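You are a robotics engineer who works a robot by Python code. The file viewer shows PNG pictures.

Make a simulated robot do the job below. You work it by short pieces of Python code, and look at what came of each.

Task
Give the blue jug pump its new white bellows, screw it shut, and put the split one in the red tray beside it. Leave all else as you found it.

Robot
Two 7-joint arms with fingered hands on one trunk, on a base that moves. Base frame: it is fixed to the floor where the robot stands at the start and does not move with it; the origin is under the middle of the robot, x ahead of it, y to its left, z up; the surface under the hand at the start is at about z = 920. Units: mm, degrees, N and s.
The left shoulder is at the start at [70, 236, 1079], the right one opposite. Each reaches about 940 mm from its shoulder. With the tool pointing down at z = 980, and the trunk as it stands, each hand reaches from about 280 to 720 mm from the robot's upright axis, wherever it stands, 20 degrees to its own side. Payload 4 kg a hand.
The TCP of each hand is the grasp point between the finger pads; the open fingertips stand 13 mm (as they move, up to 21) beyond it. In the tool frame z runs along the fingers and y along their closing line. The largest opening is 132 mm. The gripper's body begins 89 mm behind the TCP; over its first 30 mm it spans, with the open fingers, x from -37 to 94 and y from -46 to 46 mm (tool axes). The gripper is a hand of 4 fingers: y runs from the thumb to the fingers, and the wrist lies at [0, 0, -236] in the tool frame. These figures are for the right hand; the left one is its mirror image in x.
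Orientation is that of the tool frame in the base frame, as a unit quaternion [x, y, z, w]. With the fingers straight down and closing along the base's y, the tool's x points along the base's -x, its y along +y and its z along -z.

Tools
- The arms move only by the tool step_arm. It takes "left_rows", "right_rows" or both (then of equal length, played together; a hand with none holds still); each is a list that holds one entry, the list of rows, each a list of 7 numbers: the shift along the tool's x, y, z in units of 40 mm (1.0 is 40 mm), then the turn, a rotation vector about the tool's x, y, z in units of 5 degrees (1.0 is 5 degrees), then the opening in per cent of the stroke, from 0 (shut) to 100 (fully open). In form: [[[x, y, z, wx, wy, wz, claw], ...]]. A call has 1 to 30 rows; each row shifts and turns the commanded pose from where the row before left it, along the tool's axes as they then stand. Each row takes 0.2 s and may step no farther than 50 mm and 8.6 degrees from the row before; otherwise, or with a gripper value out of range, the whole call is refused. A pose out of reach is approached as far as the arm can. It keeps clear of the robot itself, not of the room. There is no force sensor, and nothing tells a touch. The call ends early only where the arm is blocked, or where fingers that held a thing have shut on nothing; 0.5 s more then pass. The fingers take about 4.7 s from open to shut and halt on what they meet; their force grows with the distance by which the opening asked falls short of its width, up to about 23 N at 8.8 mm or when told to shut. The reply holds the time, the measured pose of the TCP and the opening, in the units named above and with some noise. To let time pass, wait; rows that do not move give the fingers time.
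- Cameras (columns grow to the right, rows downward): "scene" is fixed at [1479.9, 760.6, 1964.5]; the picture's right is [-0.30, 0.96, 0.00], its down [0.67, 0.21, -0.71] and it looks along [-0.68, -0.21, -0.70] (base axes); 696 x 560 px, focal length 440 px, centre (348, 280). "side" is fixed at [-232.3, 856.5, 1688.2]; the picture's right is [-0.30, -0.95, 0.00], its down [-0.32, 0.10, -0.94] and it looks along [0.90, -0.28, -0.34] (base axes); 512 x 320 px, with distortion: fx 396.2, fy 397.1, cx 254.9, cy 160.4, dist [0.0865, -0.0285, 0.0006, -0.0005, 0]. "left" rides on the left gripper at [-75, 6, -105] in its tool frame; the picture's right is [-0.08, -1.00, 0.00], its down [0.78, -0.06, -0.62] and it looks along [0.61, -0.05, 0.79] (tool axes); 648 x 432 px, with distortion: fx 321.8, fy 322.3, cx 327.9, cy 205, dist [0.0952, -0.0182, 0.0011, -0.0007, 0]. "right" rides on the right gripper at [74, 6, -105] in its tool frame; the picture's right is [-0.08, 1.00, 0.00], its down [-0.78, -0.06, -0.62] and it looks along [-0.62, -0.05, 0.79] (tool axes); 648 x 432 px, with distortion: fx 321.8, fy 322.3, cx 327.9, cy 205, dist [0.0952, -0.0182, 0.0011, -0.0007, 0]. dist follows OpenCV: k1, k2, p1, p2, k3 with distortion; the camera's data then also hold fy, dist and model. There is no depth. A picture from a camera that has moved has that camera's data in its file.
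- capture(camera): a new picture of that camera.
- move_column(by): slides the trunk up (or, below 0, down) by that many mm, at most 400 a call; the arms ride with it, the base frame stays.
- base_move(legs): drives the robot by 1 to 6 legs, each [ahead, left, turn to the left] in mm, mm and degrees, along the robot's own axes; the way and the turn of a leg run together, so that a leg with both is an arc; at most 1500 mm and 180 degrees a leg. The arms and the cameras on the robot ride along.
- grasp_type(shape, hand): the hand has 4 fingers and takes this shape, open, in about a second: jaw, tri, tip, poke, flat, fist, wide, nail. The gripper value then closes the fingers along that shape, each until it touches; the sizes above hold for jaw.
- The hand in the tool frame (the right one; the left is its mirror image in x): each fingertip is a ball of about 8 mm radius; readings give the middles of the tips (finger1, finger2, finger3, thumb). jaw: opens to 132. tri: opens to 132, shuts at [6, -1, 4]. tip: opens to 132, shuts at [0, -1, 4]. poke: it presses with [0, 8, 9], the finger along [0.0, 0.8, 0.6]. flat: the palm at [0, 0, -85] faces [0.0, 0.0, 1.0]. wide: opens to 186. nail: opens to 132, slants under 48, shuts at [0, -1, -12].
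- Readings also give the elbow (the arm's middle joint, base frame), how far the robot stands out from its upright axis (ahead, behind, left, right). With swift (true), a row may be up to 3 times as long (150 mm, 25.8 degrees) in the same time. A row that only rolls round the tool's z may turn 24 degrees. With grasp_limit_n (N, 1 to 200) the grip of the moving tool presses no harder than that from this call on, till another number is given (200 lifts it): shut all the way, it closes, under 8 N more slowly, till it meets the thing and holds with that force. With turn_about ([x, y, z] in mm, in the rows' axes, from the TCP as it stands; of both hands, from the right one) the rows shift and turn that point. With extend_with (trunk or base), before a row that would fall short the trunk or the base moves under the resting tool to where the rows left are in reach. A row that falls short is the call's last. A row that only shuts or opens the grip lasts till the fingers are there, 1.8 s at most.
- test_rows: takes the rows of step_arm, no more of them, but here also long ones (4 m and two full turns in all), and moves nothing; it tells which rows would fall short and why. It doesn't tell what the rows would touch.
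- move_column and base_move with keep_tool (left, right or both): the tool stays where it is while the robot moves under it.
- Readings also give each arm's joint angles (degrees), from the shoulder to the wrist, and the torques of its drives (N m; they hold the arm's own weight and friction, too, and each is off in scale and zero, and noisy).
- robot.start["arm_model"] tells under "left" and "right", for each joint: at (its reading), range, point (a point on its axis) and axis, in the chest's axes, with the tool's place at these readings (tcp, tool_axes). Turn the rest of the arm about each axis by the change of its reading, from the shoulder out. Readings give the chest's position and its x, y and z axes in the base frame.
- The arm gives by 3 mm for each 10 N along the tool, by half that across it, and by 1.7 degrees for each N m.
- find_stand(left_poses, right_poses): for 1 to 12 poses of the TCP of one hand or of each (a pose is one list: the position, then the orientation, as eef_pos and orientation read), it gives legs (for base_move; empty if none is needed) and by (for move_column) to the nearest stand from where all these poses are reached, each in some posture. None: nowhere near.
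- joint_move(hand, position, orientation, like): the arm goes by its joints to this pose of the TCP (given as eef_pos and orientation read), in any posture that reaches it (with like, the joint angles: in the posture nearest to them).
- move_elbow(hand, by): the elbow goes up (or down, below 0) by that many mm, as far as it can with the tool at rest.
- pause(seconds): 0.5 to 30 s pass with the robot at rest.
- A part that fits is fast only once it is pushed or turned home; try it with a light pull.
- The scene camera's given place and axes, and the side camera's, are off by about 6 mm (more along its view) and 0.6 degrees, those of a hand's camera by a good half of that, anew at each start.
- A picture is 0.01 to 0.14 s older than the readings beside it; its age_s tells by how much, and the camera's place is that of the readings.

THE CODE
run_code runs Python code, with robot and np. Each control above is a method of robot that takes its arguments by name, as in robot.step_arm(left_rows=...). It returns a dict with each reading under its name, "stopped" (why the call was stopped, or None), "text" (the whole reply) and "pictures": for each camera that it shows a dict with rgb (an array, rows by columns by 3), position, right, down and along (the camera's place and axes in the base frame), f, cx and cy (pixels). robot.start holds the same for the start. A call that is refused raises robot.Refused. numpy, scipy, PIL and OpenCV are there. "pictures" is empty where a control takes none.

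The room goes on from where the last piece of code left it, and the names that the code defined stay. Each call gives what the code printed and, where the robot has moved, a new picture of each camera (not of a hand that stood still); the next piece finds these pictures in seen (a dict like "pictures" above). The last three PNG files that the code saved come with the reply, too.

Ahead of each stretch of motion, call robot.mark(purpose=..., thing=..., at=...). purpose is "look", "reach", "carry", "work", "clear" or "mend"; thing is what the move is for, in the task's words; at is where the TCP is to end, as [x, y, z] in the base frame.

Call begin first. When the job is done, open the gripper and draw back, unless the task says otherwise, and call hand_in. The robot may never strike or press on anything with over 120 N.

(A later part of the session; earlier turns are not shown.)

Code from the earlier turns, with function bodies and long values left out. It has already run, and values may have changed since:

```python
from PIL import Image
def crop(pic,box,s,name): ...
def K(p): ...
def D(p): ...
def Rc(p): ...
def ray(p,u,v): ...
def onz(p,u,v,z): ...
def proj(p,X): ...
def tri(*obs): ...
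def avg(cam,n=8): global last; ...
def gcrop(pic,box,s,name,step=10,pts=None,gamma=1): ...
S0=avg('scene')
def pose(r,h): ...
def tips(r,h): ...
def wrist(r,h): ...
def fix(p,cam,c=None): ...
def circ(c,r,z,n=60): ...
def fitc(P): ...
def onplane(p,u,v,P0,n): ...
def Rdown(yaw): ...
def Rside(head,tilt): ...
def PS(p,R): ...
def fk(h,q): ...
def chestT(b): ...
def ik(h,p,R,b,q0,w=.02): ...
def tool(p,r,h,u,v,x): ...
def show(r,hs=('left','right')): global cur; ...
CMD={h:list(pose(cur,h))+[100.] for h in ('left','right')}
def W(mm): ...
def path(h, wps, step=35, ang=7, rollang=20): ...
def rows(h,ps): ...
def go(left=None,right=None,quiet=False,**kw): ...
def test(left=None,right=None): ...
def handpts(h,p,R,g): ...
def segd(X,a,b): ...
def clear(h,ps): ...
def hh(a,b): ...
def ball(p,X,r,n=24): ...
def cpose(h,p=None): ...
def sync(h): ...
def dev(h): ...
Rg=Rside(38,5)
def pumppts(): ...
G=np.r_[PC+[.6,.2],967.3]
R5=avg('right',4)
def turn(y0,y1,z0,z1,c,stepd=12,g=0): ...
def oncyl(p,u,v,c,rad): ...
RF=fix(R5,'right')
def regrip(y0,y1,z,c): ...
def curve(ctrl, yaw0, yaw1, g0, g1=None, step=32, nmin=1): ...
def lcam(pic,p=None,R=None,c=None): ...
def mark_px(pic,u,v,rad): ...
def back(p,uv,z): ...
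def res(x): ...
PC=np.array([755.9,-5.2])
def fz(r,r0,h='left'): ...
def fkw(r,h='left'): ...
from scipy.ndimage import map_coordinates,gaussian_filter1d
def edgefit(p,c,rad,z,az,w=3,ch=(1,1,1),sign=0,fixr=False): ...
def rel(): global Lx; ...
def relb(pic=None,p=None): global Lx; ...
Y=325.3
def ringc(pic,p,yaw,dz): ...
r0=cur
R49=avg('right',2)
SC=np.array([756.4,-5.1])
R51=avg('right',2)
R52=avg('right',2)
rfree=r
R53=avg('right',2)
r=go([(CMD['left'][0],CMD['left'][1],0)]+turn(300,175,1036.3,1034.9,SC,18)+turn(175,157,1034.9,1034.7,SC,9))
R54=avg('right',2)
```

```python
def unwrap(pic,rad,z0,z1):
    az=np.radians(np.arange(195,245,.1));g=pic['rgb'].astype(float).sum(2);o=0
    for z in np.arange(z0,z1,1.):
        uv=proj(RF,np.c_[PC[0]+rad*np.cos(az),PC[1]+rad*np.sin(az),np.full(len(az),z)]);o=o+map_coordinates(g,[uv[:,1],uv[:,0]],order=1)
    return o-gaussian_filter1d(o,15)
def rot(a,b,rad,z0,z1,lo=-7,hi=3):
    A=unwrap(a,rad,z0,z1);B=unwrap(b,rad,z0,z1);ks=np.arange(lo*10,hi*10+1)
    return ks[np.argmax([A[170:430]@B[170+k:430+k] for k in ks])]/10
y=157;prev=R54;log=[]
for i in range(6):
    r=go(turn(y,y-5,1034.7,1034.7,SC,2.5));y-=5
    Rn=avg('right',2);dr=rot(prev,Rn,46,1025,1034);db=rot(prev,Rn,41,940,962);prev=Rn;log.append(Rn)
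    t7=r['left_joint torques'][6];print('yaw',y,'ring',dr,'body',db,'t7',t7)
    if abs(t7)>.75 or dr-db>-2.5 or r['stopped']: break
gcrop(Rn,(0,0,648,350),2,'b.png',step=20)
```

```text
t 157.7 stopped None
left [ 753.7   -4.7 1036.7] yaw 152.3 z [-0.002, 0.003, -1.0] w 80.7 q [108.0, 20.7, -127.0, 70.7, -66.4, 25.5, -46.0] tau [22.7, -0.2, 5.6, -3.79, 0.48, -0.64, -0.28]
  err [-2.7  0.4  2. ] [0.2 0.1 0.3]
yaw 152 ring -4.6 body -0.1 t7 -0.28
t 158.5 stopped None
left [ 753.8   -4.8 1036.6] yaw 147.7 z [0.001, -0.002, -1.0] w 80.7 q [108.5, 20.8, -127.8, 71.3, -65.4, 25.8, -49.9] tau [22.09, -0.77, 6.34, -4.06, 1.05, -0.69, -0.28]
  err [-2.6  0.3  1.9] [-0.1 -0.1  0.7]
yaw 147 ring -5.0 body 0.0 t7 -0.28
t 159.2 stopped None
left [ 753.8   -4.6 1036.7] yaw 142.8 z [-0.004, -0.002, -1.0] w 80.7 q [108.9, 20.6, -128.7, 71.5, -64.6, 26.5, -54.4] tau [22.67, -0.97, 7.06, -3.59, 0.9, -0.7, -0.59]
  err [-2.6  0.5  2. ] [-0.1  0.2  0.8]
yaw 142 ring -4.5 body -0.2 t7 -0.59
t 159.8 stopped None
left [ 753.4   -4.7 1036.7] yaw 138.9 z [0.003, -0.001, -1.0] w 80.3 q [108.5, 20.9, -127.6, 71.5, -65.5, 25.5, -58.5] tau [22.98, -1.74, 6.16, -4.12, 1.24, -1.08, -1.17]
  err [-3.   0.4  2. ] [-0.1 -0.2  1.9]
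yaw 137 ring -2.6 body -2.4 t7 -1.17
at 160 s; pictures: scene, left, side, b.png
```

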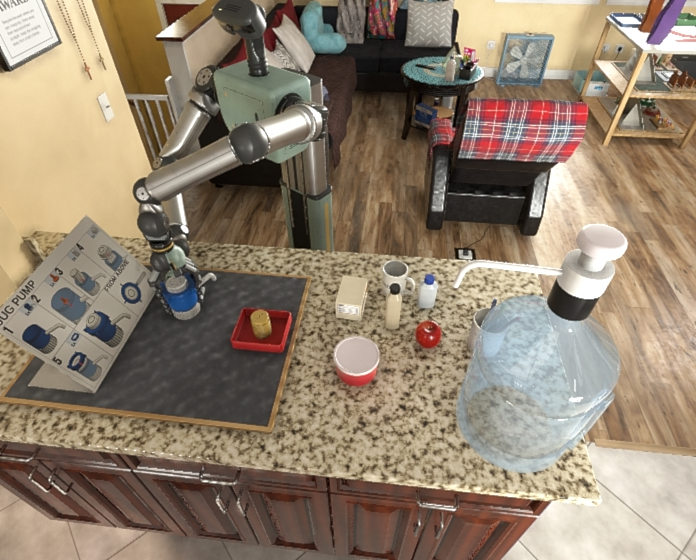

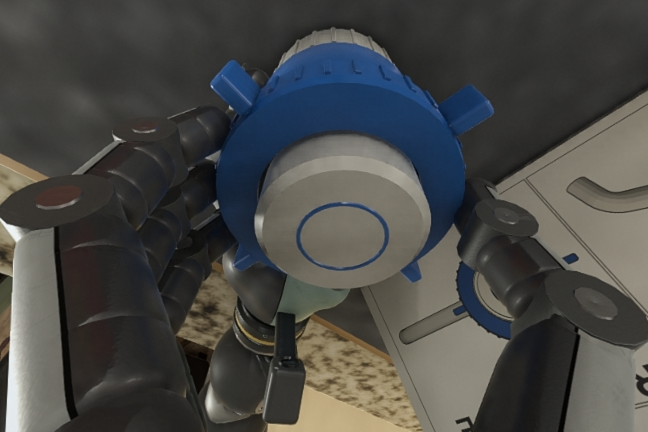

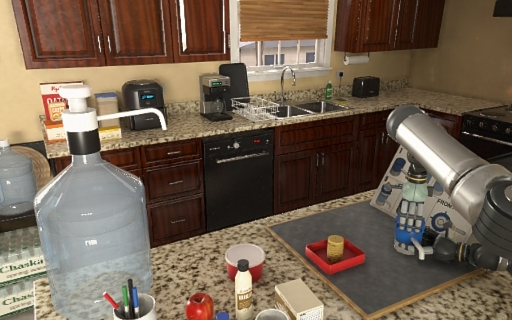

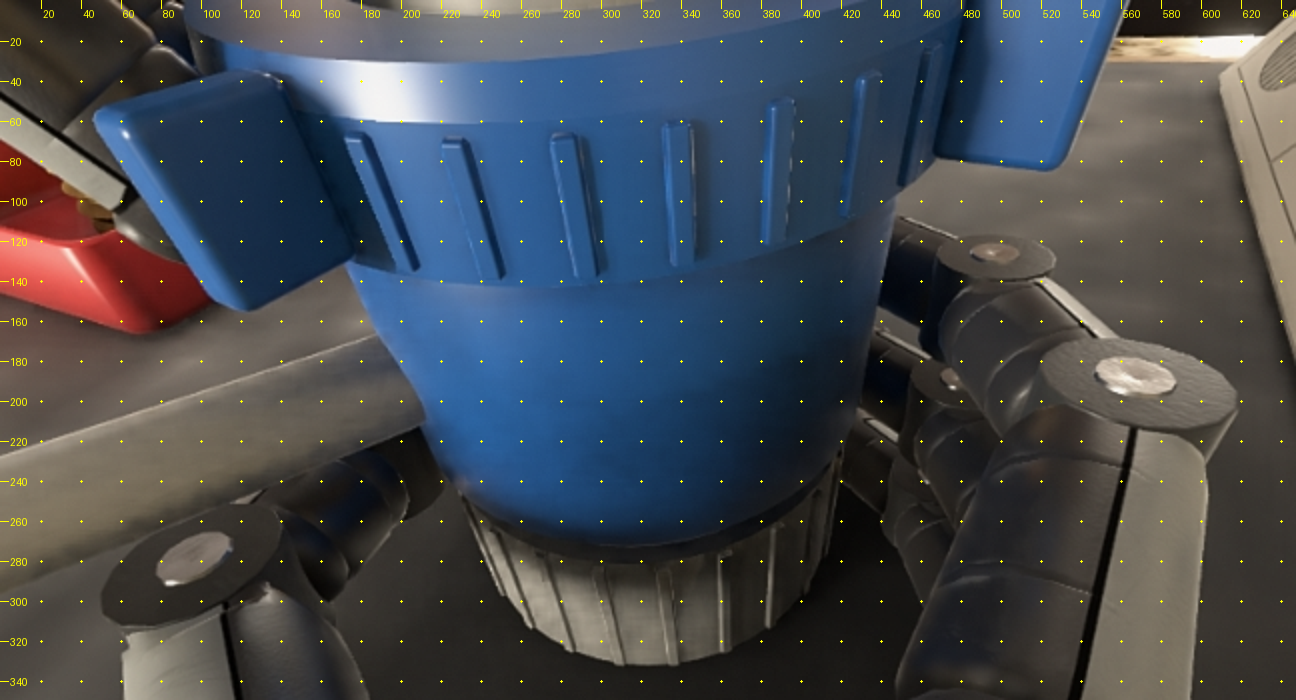

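```python
r=go([(np.r_[SC,1036.5],Rdown(138.5),0),(np.r_[SC,1038.5],Rdown(140),0)]);F=fz(r,rfree);print('pull',F)
R55=avg('right',2);print(rot(prev,R55,46,1025,1034,-3,3),rot(prev,R55,41,940,962,-3,3))
robot.mark(purpose='clear',thing='screw ring of the blue jug pump',at=[660,130,1140])
r=go([(np.r_[SC,1037],Rdown(140),0),(np.r_[SC,1037],Rdown(140),W(108))])
assert r['left_width']>100
ps=[(np.r_[SC,1055],Rdown(140),W(108)),(np.r_[SC,1085],Rdown(140),W(108))]
keep=list(CMD['left']);CMD['left']=list(ps[-1])
ps+=curve([[745,10,1135],[660,130,1140]],140,140,W(108));CMD['left']=keep
print([round(hh(a,CMD['right'])) for a in ps])
r=go(ps)
R56=avg('right',3);print(rot(prev,R56,46,1025,1034,-3,3),rot(prev,R56,41,940,962,-3,3))
gcrop(R5,(0,0,648,350),1.8,'a.png',step=20);gcrop(R56,(0,0,648,350),1.8,'b.png',step=20)
print(r['right_eef_pos'],r['right_fingertips'])
```

```text
t 160.5 stopped None
left [ 754.9   -4.3 1035.7] yaw 141.1 z [0.003, -0.001, -1.0] w 80.3 q [108.4, 21.0, -127.1, 71.4, -66.1, 25.3, -56.7] tau [25.69, -1.45, 8.29, -5.01, 0.98, -0.63, -0.56]
  err [-1.5  0.8 -2.8] [-0.1 -0.2  1.1]
pull [-4.4  2.8 -2.7]
0.7 0.8
t 162.3 stopped None
left [ 755.1   -3.9 1039.7] yaw 139.9 z [0.006, -0.004, -1.0] w 108.5 q [108.6, 21.1, -127.2, 71.7, -65.7, 25.3, -57.7] tau [22.15, -0.3, 6.41, -3.63, 0.11, -0.01, -0.01]
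  err [-1.3  1.2  2.7] [-0.2 -0.4 -0.1]
[56, 66, 87, 104, 110, 121, 136, 154]
t 164.5 stopped None
left [ 656.6  129.2 1138.3] yaw 139.9 z [0.006, -0.004, -1.0] w 108.0 q [131.1, 47.1, -128.6, 108.7, -74.9, 22.7, -52.6] tau [15.54, -5.42, 7.6, -3.23, -0.02, 0.08, -0.06]
  err [-3.4 -0.8 -1.7] [-0.2 -0.4 -0.1]
2.2 2.0
[755.1, -2.3, 967.9] [[22.6, 47.5, 4.6], [0.1, 46.3, 4.4], [-23.5, 47.1, 4.8], [-0.4, -46.5, 4.6]]
at 165 s; pictures: scene, left, side, a.png, b.png
```

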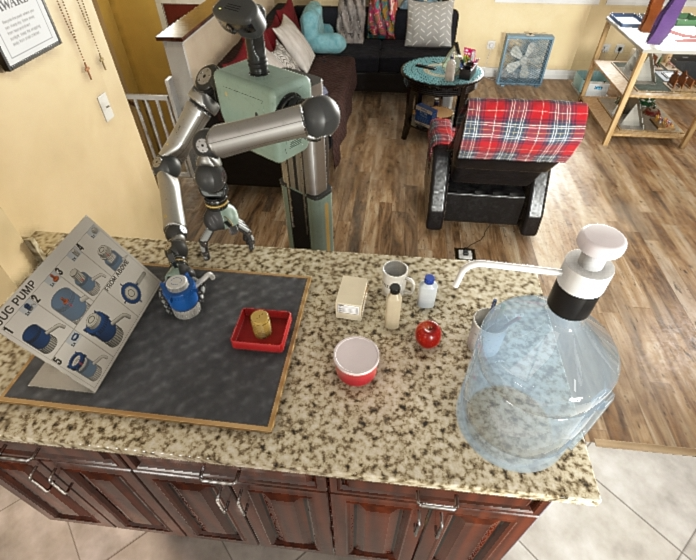

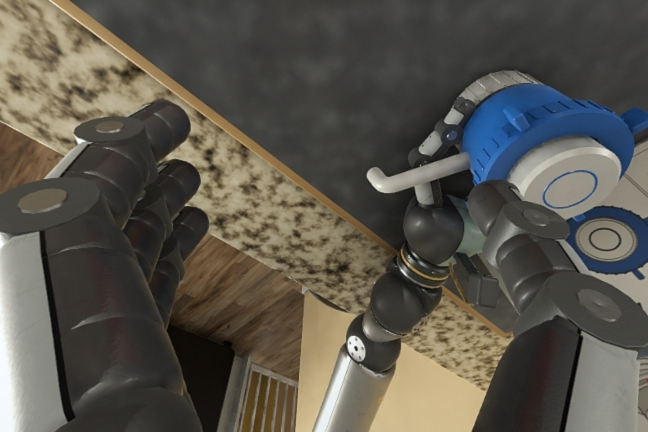

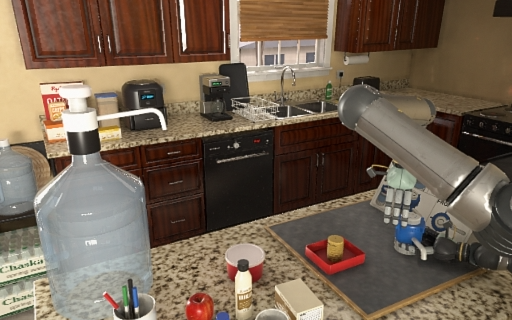

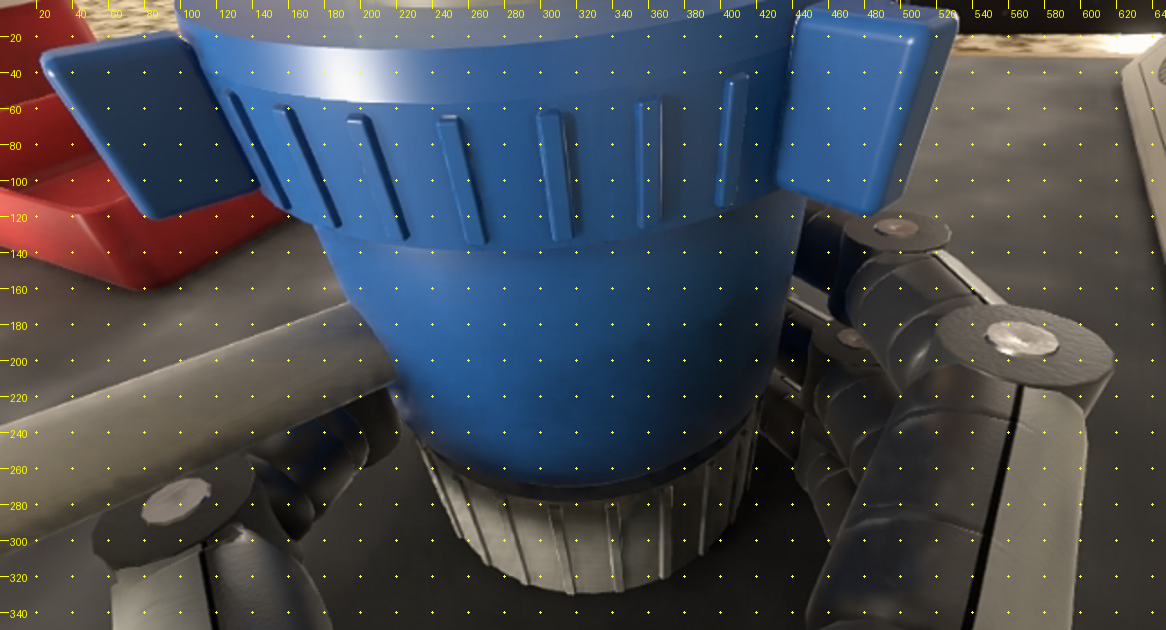

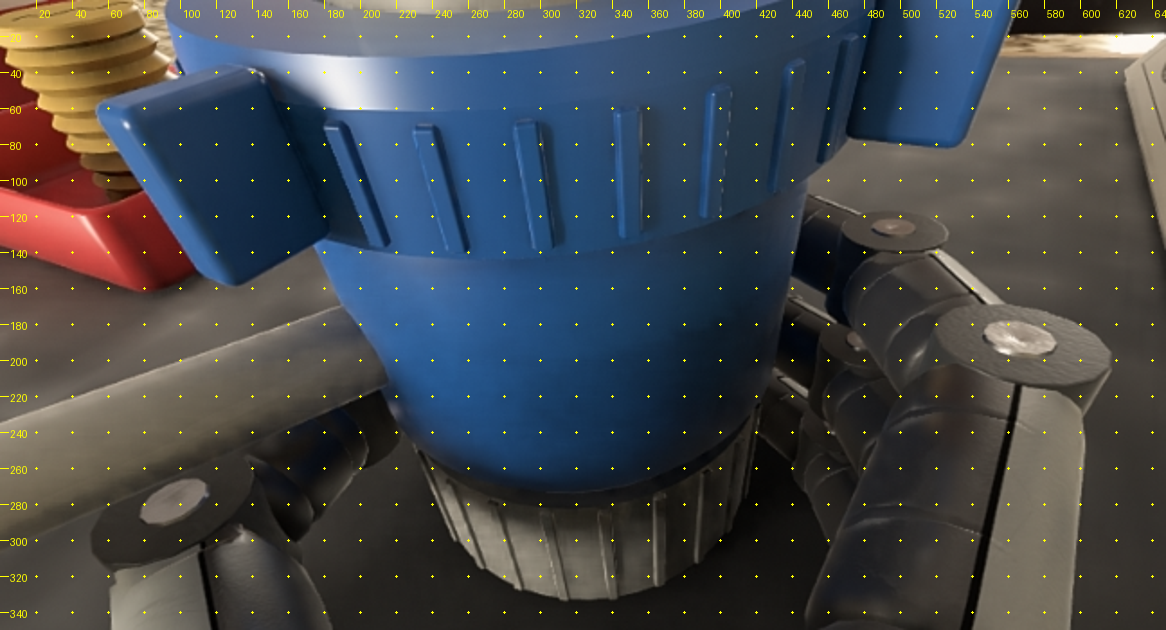

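```python
END=G+Rg.apply([0,0,-135])+[-8,10,85]
robot.mark(purpose='clear',thing='blue jug pump',at=END.tolist())
r=go(right=path('right',[(None,None,W(100))]));print(r['right_fingertips'])
assert r['right_width']>95
pr=path('right',[(G+Rg.apply([0,0,-78]),Rg,None,16),(G+Rg.apply([0,0,-95])+[-2,1,10],Rg,None,22),(G+Rg.apply([0,0,-110])+[-4,4,40],Rg,None,35),(END,Rg,None,30)])
print(clear('right',pr).T)
r=go(right=pr)
R57=avg('right',3);S57=avg('scene',4);D57=avg('side',4)
gcrop(fix(R57,'right'),(0,0,648,330),2.2,'a.png',step=50,pts=np.vstack([circ(PC,40.8,933),circ(PC,45.2,1041.5),circ(PC,15,1059.5)]))
Image.fromarray(np.vstack([S0['rgb'][200:480,:640],S57['rgb'][200:480,:640]])).resize((1280,1120),Image.BICUBIC).save('b.png')
```

```text
t 166.8 stopped None
right [754.8  -4.4 967.6] yaw 307.7 z [0.788, 0.61, -0.086] w 100.0 q [49.3, 9.7, -89.2, 64.1, 14.8, 8.7, 146.1] tau [16.55, -3.64, 9.08, 7.68, 2.04, 0.91, 0.12]
  err [-2.   0.7  0.3] [-0.  -0.1 -0.3]
[[22.9, 58.0, 4.8], [-0.6, 57.7, 4.9], [-22.5, 57.7, 5.3], [0.0, -58.9, 3.9]]
[[29.7 27.4 27.5 29.  26.1 27.4 40.9 52.8 64.5]
 [ 5.8  5.7  5.6  6.1 11.6 16.5 30.7 52.1 76.2]
 [ 6.8 11.  18.2 27.9 39.2 52.4 63.3 74.7 86.6]
 [ 2.3  3.7  5.   6.4  7.7 19.2 50.5 74.1 97.7]]
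t 169.1 stopped None
right [ 641.3  -75.3 1064.8] yaw 307.8 z [0.788, 0.61, -0.087] w 100.0 q [52.0, 36.8, -88.9, 105.0, 13.1, -5.5, 145.5] tau [14.69, 0.3, 10.43, 7.69, 2.08, 0.93, 0.19]
  err [-1.5  2.6  0.7] [-0.1 -0.1 -0.2]
at 169 s; pictures: scene, right, side, a.png, b.png
```

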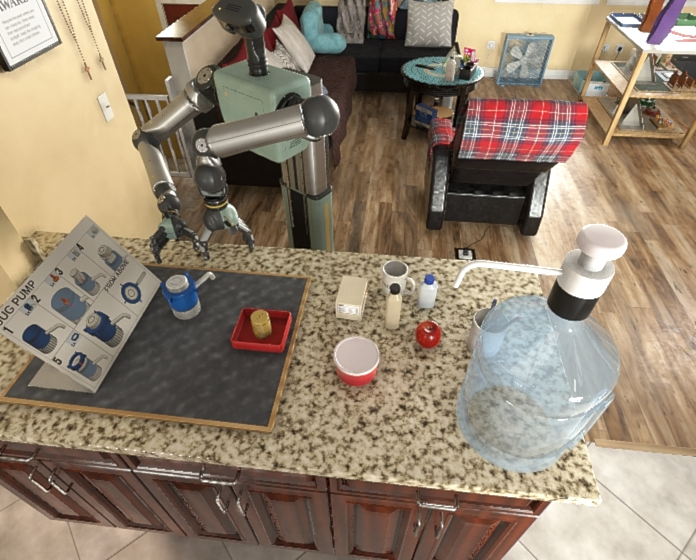

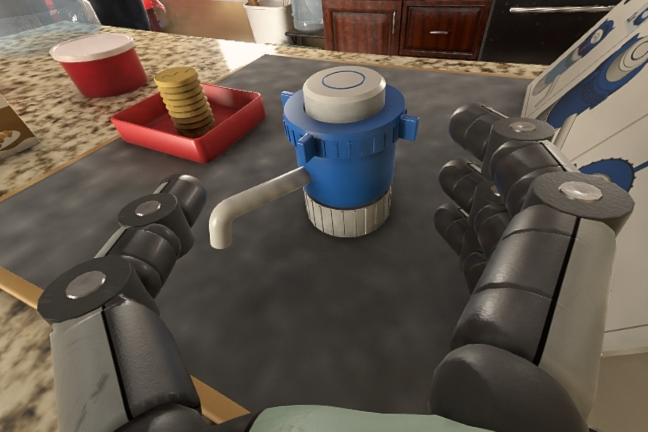

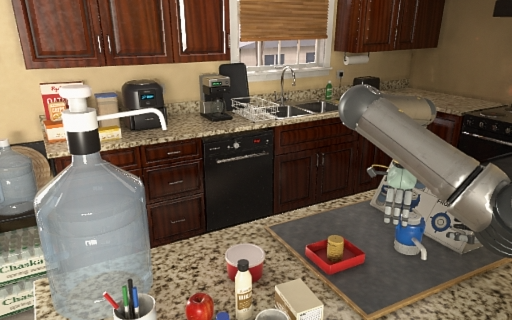

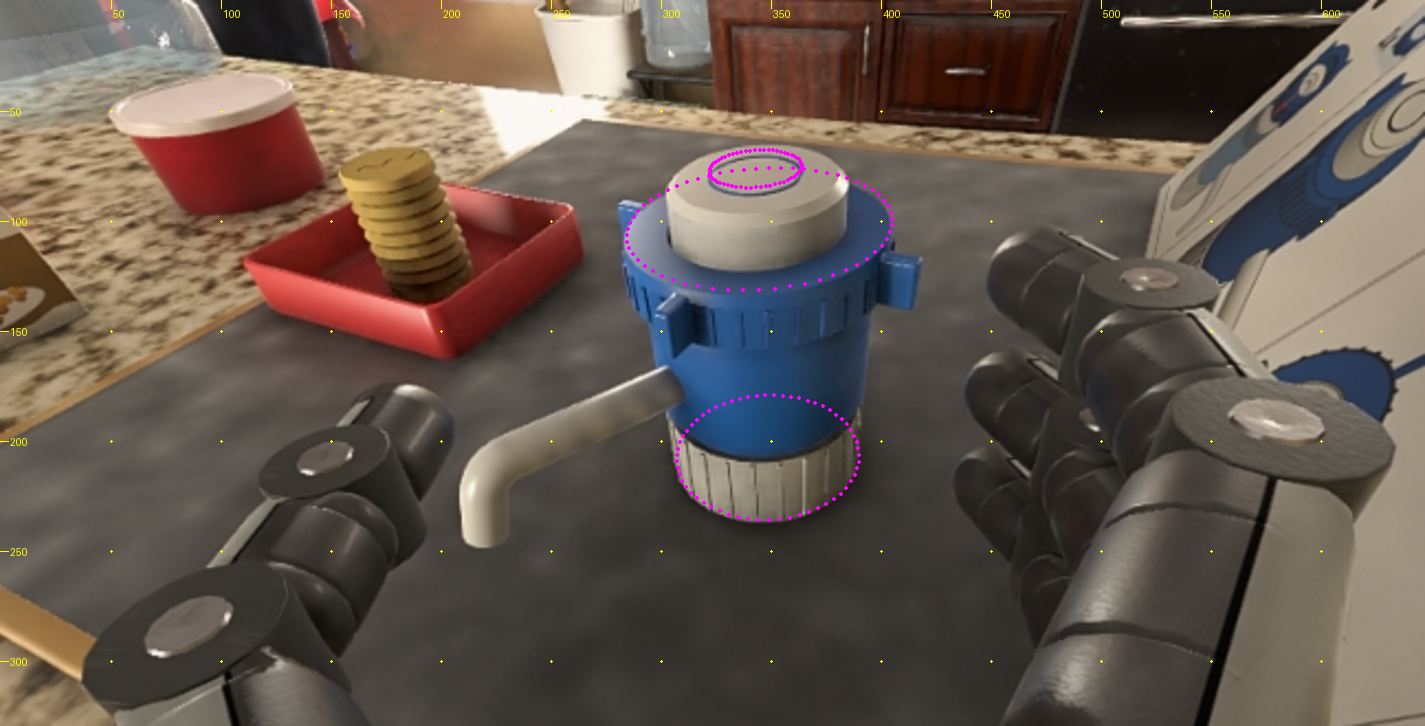

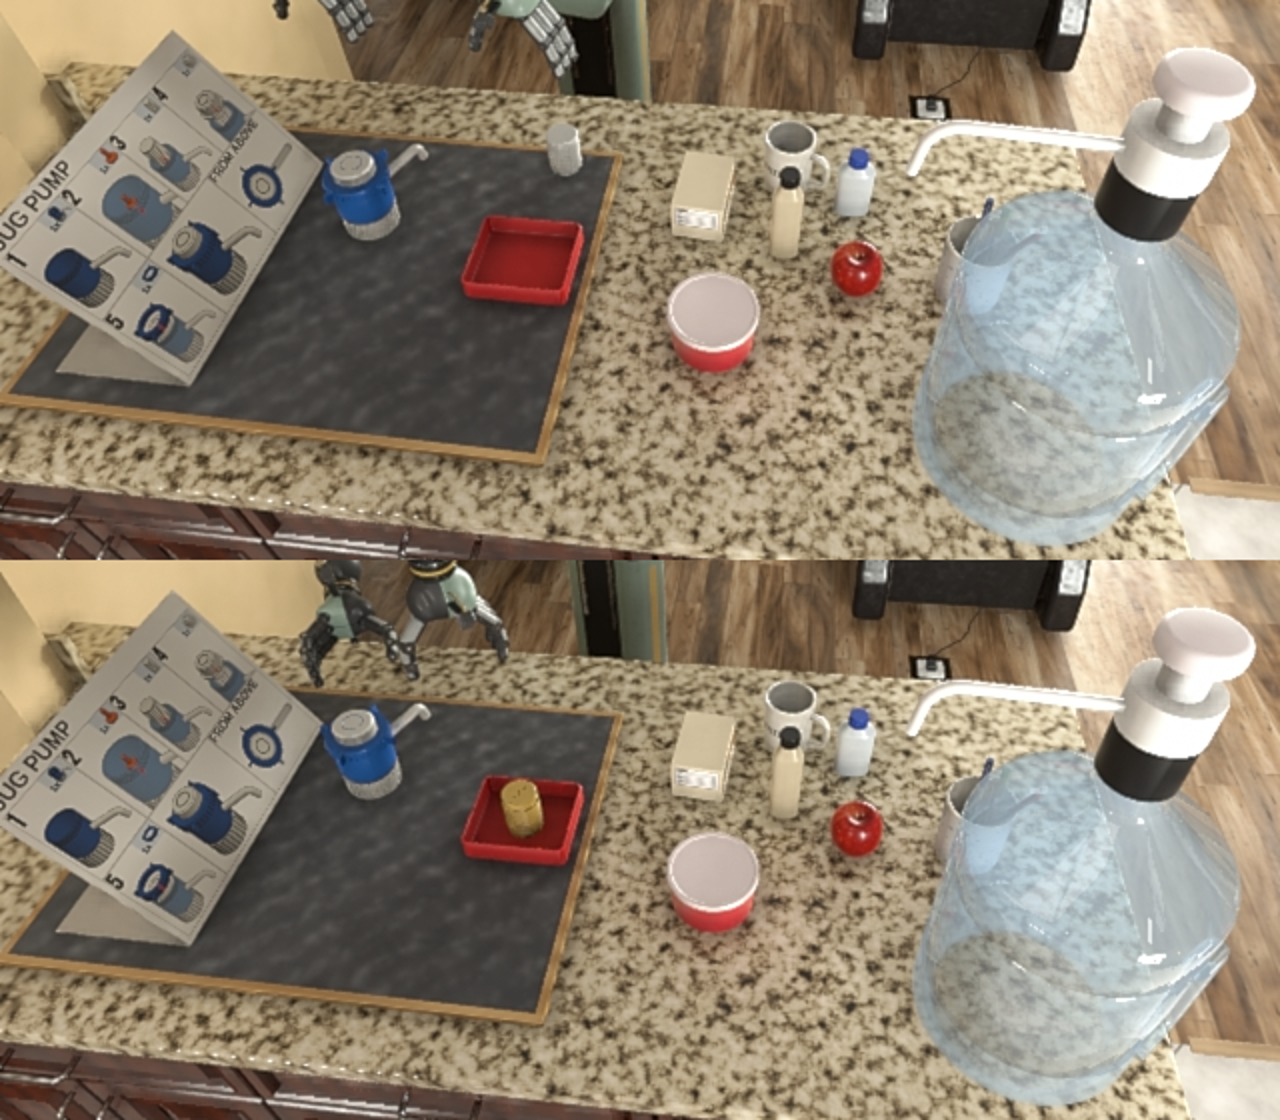

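Request:
hand_in()

```text
Handed in.
```

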